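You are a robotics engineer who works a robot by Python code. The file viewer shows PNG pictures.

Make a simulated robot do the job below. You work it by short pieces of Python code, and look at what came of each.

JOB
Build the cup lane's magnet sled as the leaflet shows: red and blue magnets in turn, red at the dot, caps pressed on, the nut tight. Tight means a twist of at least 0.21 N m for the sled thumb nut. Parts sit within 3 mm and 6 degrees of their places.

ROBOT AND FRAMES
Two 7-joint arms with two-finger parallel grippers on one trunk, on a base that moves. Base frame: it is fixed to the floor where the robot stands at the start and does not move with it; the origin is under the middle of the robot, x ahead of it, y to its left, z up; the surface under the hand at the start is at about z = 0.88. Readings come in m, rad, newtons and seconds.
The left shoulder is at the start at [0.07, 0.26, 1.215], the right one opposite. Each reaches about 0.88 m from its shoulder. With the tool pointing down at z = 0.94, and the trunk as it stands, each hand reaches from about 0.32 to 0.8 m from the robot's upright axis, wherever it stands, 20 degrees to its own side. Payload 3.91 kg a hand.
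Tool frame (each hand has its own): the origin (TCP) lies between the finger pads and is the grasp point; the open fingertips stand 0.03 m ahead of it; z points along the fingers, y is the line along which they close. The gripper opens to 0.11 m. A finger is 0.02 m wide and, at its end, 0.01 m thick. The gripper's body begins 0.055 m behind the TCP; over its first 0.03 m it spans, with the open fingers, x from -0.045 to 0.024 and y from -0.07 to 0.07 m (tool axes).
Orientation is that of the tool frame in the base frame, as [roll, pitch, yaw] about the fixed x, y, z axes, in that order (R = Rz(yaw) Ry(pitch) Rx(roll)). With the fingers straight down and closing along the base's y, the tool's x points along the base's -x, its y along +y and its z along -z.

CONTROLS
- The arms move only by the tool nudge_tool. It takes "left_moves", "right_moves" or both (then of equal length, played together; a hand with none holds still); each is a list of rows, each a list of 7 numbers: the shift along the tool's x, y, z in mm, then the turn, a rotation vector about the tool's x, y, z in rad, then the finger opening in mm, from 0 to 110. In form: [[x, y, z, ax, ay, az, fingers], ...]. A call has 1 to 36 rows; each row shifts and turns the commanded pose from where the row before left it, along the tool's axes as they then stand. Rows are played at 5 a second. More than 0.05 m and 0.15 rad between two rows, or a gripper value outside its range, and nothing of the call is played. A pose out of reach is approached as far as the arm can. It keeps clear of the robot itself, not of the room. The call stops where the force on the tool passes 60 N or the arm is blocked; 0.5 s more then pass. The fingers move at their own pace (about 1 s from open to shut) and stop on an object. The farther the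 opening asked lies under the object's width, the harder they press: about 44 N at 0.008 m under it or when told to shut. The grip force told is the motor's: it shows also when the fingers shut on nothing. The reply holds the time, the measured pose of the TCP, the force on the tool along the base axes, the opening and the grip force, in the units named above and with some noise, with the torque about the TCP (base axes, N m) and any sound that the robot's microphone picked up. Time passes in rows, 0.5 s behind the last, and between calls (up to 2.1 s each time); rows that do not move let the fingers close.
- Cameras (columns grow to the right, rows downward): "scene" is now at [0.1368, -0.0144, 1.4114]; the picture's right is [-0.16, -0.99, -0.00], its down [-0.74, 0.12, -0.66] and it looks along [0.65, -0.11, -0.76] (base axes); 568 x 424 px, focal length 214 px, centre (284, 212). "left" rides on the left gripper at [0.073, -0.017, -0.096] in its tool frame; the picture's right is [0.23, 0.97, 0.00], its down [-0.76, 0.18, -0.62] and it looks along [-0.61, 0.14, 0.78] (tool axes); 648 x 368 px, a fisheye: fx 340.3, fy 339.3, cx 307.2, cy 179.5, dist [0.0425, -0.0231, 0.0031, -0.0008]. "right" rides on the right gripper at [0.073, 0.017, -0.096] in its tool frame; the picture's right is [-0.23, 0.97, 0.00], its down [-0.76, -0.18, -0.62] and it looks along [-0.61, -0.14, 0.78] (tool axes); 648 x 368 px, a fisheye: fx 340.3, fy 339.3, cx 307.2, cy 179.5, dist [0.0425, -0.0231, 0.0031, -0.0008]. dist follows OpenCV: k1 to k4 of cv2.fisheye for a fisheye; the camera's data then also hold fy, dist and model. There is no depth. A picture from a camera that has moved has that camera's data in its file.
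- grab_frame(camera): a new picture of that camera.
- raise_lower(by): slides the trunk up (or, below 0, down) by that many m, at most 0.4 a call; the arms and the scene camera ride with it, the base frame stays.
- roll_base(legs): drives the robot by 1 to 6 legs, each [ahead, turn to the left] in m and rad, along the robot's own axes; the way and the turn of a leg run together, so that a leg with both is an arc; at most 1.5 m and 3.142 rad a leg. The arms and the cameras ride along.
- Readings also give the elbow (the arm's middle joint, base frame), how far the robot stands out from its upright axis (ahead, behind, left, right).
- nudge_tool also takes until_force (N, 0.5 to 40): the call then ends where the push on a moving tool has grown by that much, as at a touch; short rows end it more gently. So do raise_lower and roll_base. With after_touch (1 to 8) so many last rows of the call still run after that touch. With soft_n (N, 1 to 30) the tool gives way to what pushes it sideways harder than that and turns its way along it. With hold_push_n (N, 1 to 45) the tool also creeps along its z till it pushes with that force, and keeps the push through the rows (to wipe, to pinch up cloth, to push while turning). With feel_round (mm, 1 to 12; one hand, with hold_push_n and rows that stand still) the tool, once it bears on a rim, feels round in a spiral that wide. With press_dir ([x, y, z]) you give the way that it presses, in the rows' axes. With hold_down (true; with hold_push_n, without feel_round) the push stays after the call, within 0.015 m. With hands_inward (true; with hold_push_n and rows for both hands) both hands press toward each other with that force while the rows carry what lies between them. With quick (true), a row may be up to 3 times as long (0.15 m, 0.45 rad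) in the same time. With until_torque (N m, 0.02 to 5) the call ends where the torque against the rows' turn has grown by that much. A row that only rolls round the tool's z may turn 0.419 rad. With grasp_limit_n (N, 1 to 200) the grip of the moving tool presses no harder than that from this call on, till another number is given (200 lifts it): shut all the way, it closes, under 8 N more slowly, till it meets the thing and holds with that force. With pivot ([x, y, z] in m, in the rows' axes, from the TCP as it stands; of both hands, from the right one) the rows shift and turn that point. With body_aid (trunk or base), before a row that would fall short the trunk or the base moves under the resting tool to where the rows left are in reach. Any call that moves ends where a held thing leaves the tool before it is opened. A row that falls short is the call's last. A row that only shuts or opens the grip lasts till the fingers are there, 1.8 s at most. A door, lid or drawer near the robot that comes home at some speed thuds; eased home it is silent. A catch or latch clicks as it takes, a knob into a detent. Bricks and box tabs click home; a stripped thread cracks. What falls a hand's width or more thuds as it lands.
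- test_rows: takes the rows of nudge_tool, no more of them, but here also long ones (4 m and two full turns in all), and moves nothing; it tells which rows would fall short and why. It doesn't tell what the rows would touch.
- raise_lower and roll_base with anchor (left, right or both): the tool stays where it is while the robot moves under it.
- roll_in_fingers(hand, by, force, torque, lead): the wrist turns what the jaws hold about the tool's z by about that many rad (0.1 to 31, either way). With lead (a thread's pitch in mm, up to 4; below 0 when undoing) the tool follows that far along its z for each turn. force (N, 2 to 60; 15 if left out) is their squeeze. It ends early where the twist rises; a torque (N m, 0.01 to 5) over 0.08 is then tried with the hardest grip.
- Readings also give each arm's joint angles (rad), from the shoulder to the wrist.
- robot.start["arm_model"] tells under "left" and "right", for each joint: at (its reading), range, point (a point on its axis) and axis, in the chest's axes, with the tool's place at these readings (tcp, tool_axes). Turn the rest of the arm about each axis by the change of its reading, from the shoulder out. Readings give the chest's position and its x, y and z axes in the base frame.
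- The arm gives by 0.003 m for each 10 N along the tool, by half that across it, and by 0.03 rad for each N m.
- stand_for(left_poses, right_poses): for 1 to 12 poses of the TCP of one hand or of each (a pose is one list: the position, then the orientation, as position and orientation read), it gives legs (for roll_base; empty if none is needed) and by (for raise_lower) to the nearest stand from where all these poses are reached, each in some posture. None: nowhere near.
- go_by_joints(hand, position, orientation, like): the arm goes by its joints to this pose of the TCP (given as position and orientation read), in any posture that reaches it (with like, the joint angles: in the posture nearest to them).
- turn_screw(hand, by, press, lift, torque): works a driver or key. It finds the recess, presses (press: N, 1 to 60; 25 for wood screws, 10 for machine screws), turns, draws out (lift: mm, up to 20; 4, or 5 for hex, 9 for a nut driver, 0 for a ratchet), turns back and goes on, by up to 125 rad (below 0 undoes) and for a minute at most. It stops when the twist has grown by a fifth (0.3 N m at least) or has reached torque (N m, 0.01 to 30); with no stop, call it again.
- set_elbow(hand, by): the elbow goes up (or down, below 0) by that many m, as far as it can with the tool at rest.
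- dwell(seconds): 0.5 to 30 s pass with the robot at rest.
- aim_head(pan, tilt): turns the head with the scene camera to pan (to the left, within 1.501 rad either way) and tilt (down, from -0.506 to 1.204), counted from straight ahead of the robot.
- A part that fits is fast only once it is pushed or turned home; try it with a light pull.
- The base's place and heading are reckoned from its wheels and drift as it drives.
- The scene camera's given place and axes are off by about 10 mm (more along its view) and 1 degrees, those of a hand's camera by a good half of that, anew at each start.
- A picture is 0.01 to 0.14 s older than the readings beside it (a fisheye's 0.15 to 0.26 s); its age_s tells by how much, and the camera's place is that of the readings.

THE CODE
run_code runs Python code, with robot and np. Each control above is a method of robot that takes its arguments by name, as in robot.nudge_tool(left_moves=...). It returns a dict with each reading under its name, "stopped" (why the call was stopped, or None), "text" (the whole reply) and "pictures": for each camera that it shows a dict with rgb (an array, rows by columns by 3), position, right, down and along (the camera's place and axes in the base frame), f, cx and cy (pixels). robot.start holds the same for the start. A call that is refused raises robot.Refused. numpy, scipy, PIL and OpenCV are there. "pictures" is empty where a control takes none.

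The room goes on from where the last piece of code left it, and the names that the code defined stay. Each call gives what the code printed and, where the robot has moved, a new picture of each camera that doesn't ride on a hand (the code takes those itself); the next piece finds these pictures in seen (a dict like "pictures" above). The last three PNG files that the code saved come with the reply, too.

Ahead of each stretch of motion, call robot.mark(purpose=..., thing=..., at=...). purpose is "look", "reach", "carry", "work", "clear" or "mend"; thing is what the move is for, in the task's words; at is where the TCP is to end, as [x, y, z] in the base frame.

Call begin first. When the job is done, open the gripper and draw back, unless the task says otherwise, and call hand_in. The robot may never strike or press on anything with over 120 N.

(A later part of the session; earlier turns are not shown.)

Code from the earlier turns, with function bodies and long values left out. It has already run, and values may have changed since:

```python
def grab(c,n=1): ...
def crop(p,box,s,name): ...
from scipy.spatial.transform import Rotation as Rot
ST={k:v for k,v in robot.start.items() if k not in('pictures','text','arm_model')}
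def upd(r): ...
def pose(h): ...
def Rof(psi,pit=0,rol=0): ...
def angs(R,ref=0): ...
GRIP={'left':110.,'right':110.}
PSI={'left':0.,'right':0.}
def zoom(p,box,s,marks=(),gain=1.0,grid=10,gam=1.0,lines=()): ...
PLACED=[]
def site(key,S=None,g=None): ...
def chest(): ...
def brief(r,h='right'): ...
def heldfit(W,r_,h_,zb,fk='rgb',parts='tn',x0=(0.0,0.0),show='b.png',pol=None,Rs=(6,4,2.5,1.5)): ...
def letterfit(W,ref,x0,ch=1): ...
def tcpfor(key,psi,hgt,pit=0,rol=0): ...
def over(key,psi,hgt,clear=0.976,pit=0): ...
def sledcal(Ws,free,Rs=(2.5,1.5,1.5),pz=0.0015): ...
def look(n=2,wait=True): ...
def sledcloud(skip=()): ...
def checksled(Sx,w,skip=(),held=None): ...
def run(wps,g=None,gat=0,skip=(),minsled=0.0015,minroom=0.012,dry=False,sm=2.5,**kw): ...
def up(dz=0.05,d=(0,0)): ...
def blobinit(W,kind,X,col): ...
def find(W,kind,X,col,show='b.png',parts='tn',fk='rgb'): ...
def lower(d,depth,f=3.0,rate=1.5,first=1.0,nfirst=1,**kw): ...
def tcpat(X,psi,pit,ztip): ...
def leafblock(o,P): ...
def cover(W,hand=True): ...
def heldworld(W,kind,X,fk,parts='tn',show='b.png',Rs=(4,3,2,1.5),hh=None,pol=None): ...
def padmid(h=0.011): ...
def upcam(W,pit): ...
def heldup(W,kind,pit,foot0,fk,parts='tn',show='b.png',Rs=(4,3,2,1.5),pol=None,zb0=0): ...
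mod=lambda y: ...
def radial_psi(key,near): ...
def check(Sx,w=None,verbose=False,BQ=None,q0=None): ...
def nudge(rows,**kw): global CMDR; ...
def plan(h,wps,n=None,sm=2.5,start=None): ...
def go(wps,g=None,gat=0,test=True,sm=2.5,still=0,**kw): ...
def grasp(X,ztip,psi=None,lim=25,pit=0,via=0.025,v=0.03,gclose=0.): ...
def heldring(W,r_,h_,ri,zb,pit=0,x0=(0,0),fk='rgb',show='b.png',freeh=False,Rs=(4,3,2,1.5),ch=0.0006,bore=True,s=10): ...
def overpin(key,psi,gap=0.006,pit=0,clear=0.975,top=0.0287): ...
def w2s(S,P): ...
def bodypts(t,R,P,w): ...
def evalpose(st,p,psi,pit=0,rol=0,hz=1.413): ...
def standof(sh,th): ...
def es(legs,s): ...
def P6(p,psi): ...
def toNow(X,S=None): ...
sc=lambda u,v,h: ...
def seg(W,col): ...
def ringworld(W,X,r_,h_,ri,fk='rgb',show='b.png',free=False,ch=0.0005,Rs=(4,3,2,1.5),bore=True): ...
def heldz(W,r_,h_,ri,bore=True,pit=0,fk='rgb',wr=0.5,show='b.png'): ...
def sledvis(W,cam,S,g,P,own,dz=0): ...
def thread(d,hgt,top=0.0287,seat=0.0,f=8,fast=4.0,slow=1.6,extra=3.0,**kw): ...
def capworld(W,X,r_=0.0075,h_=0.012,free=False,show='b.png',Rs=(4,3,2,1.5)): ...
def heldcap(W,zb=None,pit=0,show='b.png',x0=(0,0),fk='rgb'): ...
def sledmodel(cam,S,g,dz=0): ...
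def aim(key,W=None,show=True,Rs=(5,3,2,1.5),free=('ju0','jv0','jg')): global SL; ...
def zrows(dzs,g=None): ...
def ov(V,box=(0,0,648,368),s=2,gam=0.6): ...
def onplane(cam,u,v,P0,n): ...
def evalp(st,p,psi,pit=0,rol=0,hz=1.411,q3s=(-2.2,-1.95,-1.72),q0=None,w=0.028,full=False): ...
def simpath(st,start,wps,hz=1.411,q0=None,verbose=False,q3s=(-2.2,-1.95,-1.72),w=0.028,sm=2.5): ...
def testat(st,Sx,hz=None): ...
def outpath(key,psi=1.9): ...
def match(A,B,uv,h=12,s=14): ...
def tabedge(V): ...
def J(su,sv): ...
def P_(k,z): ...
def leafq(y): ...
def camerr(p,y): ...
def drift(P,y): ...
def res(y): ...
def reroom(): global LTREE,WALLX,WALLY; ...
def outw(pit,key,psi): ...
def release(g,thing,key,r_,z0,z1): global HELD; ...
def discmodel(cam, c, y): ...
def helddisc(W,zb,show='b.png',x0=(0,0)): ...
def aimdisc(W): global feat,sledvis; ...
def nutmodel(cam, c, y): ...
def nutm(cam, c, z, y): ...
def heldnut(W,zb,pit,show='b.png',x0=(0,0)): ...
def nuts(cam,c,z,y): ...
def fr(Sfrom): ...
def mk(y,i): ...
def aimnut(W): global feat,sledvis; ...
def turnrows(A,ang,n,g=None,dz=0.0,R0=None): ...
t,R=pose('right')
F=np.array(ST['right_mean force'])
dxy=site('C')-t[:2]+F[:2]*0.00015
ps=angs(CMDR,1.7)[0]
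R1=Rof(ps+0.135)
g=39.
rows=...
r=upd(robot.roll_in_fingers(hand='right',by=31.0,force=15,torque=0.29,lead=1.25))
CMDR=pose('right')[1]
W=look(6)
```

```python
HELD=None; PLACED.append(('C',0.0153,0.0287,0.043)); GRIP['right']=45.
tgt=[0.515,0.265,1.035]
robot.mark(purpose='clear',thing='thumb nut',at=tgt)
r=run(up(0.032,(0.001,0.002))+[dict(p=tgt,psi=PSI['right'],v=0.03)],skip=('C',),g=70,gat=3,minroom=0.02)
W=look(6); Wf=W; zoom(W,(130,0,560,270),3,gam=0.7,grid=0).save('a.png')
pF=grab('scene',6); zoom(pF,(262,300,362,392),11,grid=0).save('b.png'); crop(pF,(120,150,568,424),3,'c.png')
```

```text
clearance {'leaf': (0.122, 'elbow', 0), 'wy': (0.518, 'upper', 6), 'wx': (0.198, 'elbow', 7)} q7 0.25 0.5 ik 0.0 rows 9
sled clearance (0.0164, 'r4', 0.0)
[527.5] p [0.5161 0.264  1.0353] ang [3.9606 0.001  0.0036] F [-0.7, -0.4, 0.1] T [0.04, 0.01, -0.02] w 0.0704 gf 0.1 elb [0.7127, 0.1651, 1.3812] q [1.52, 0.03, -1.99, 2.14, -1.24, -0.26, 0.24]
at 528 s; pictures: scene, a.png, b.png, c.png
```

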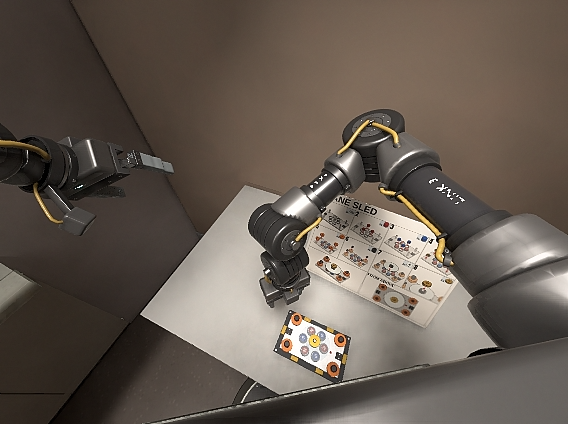

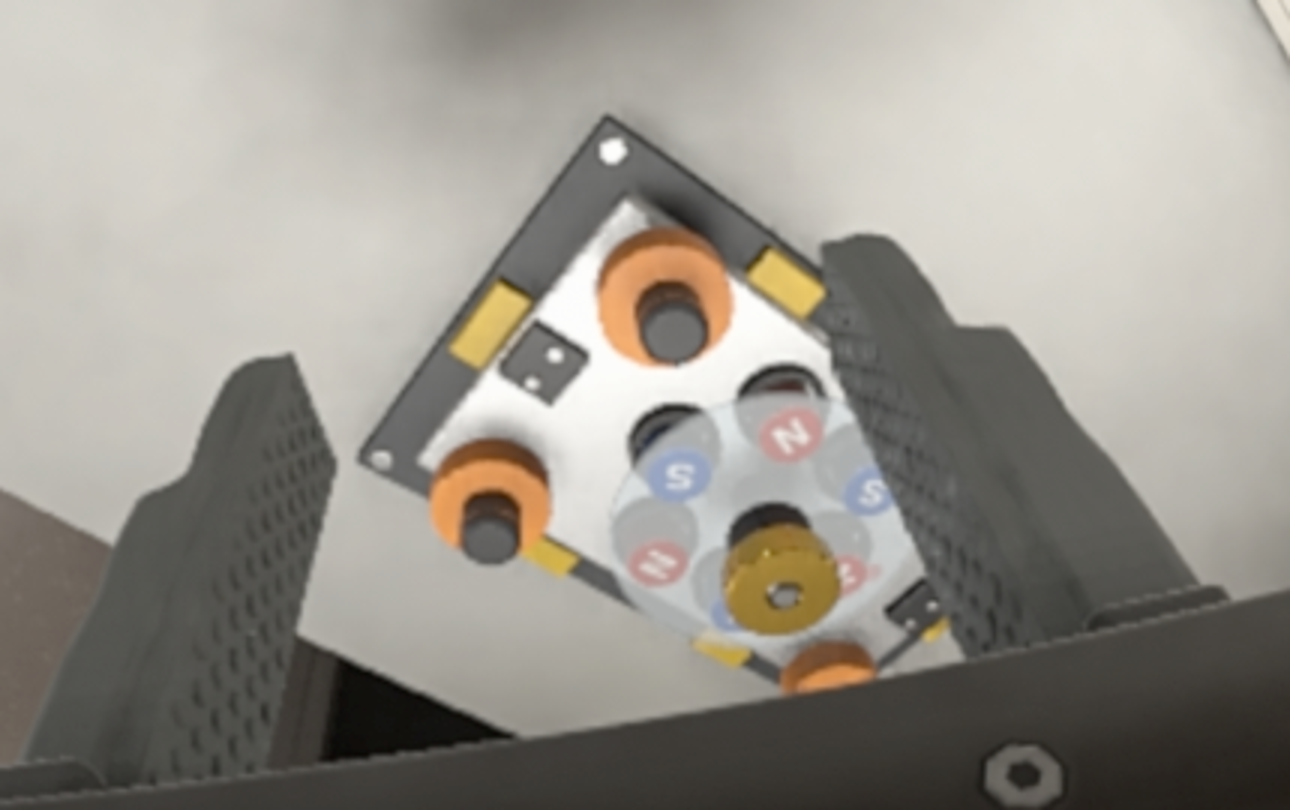

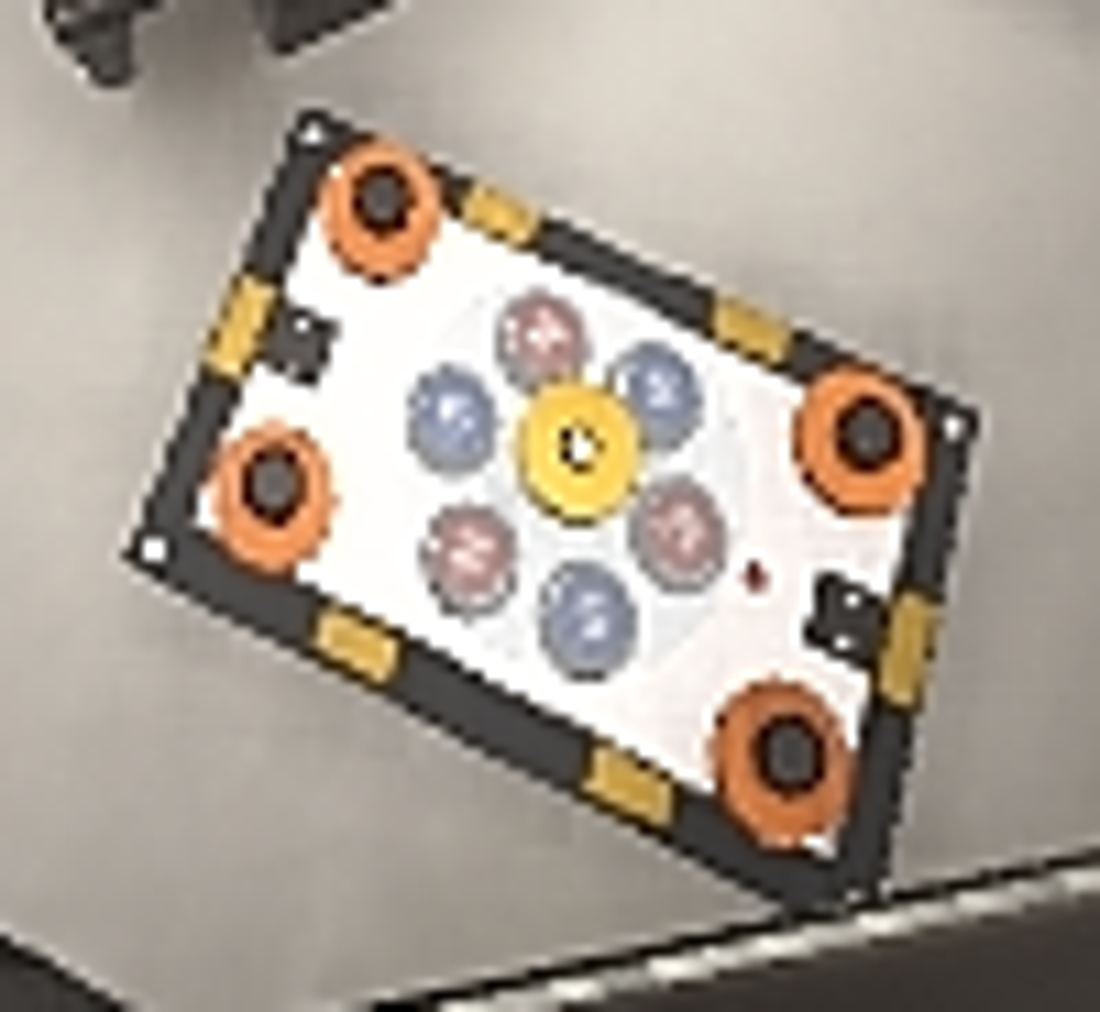

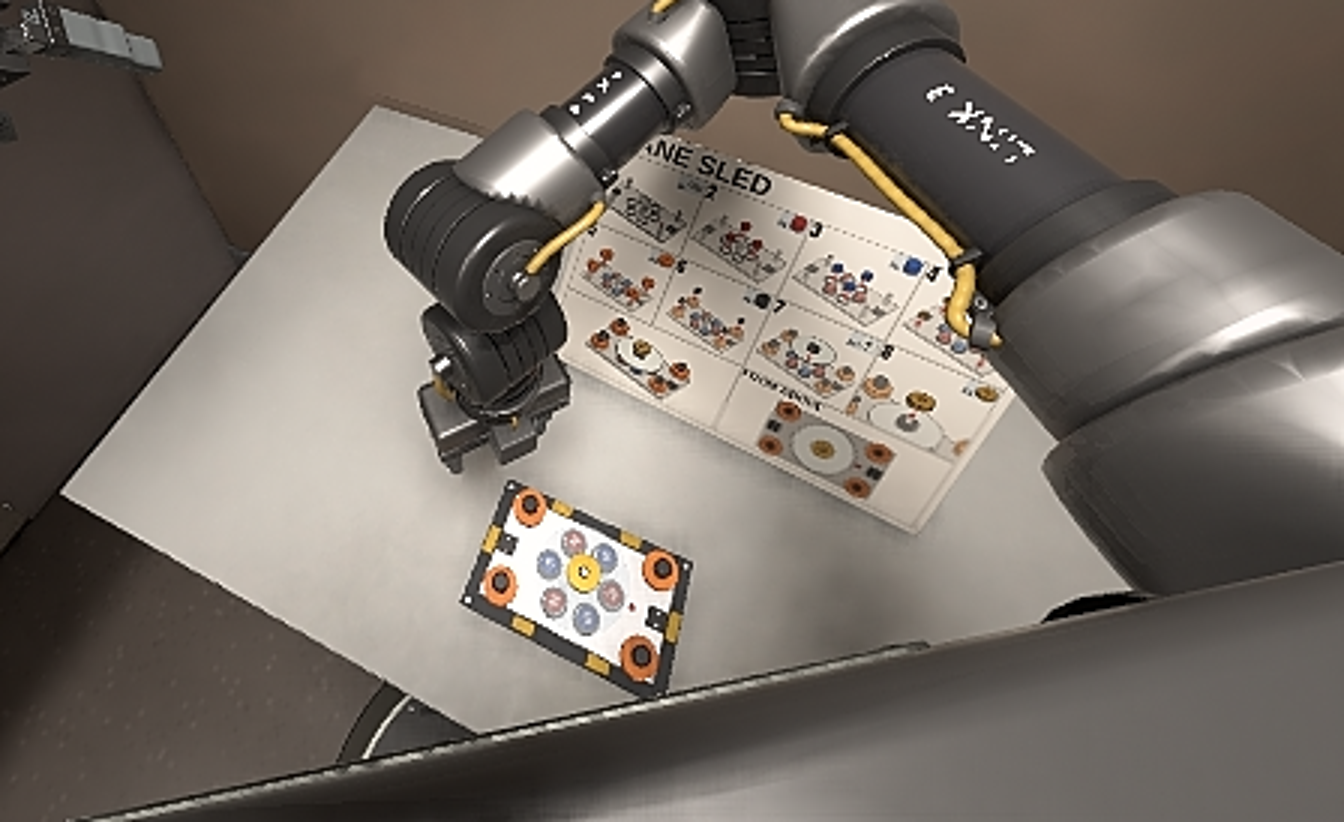

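Request:
hand_in()

```text
Handed in.
```

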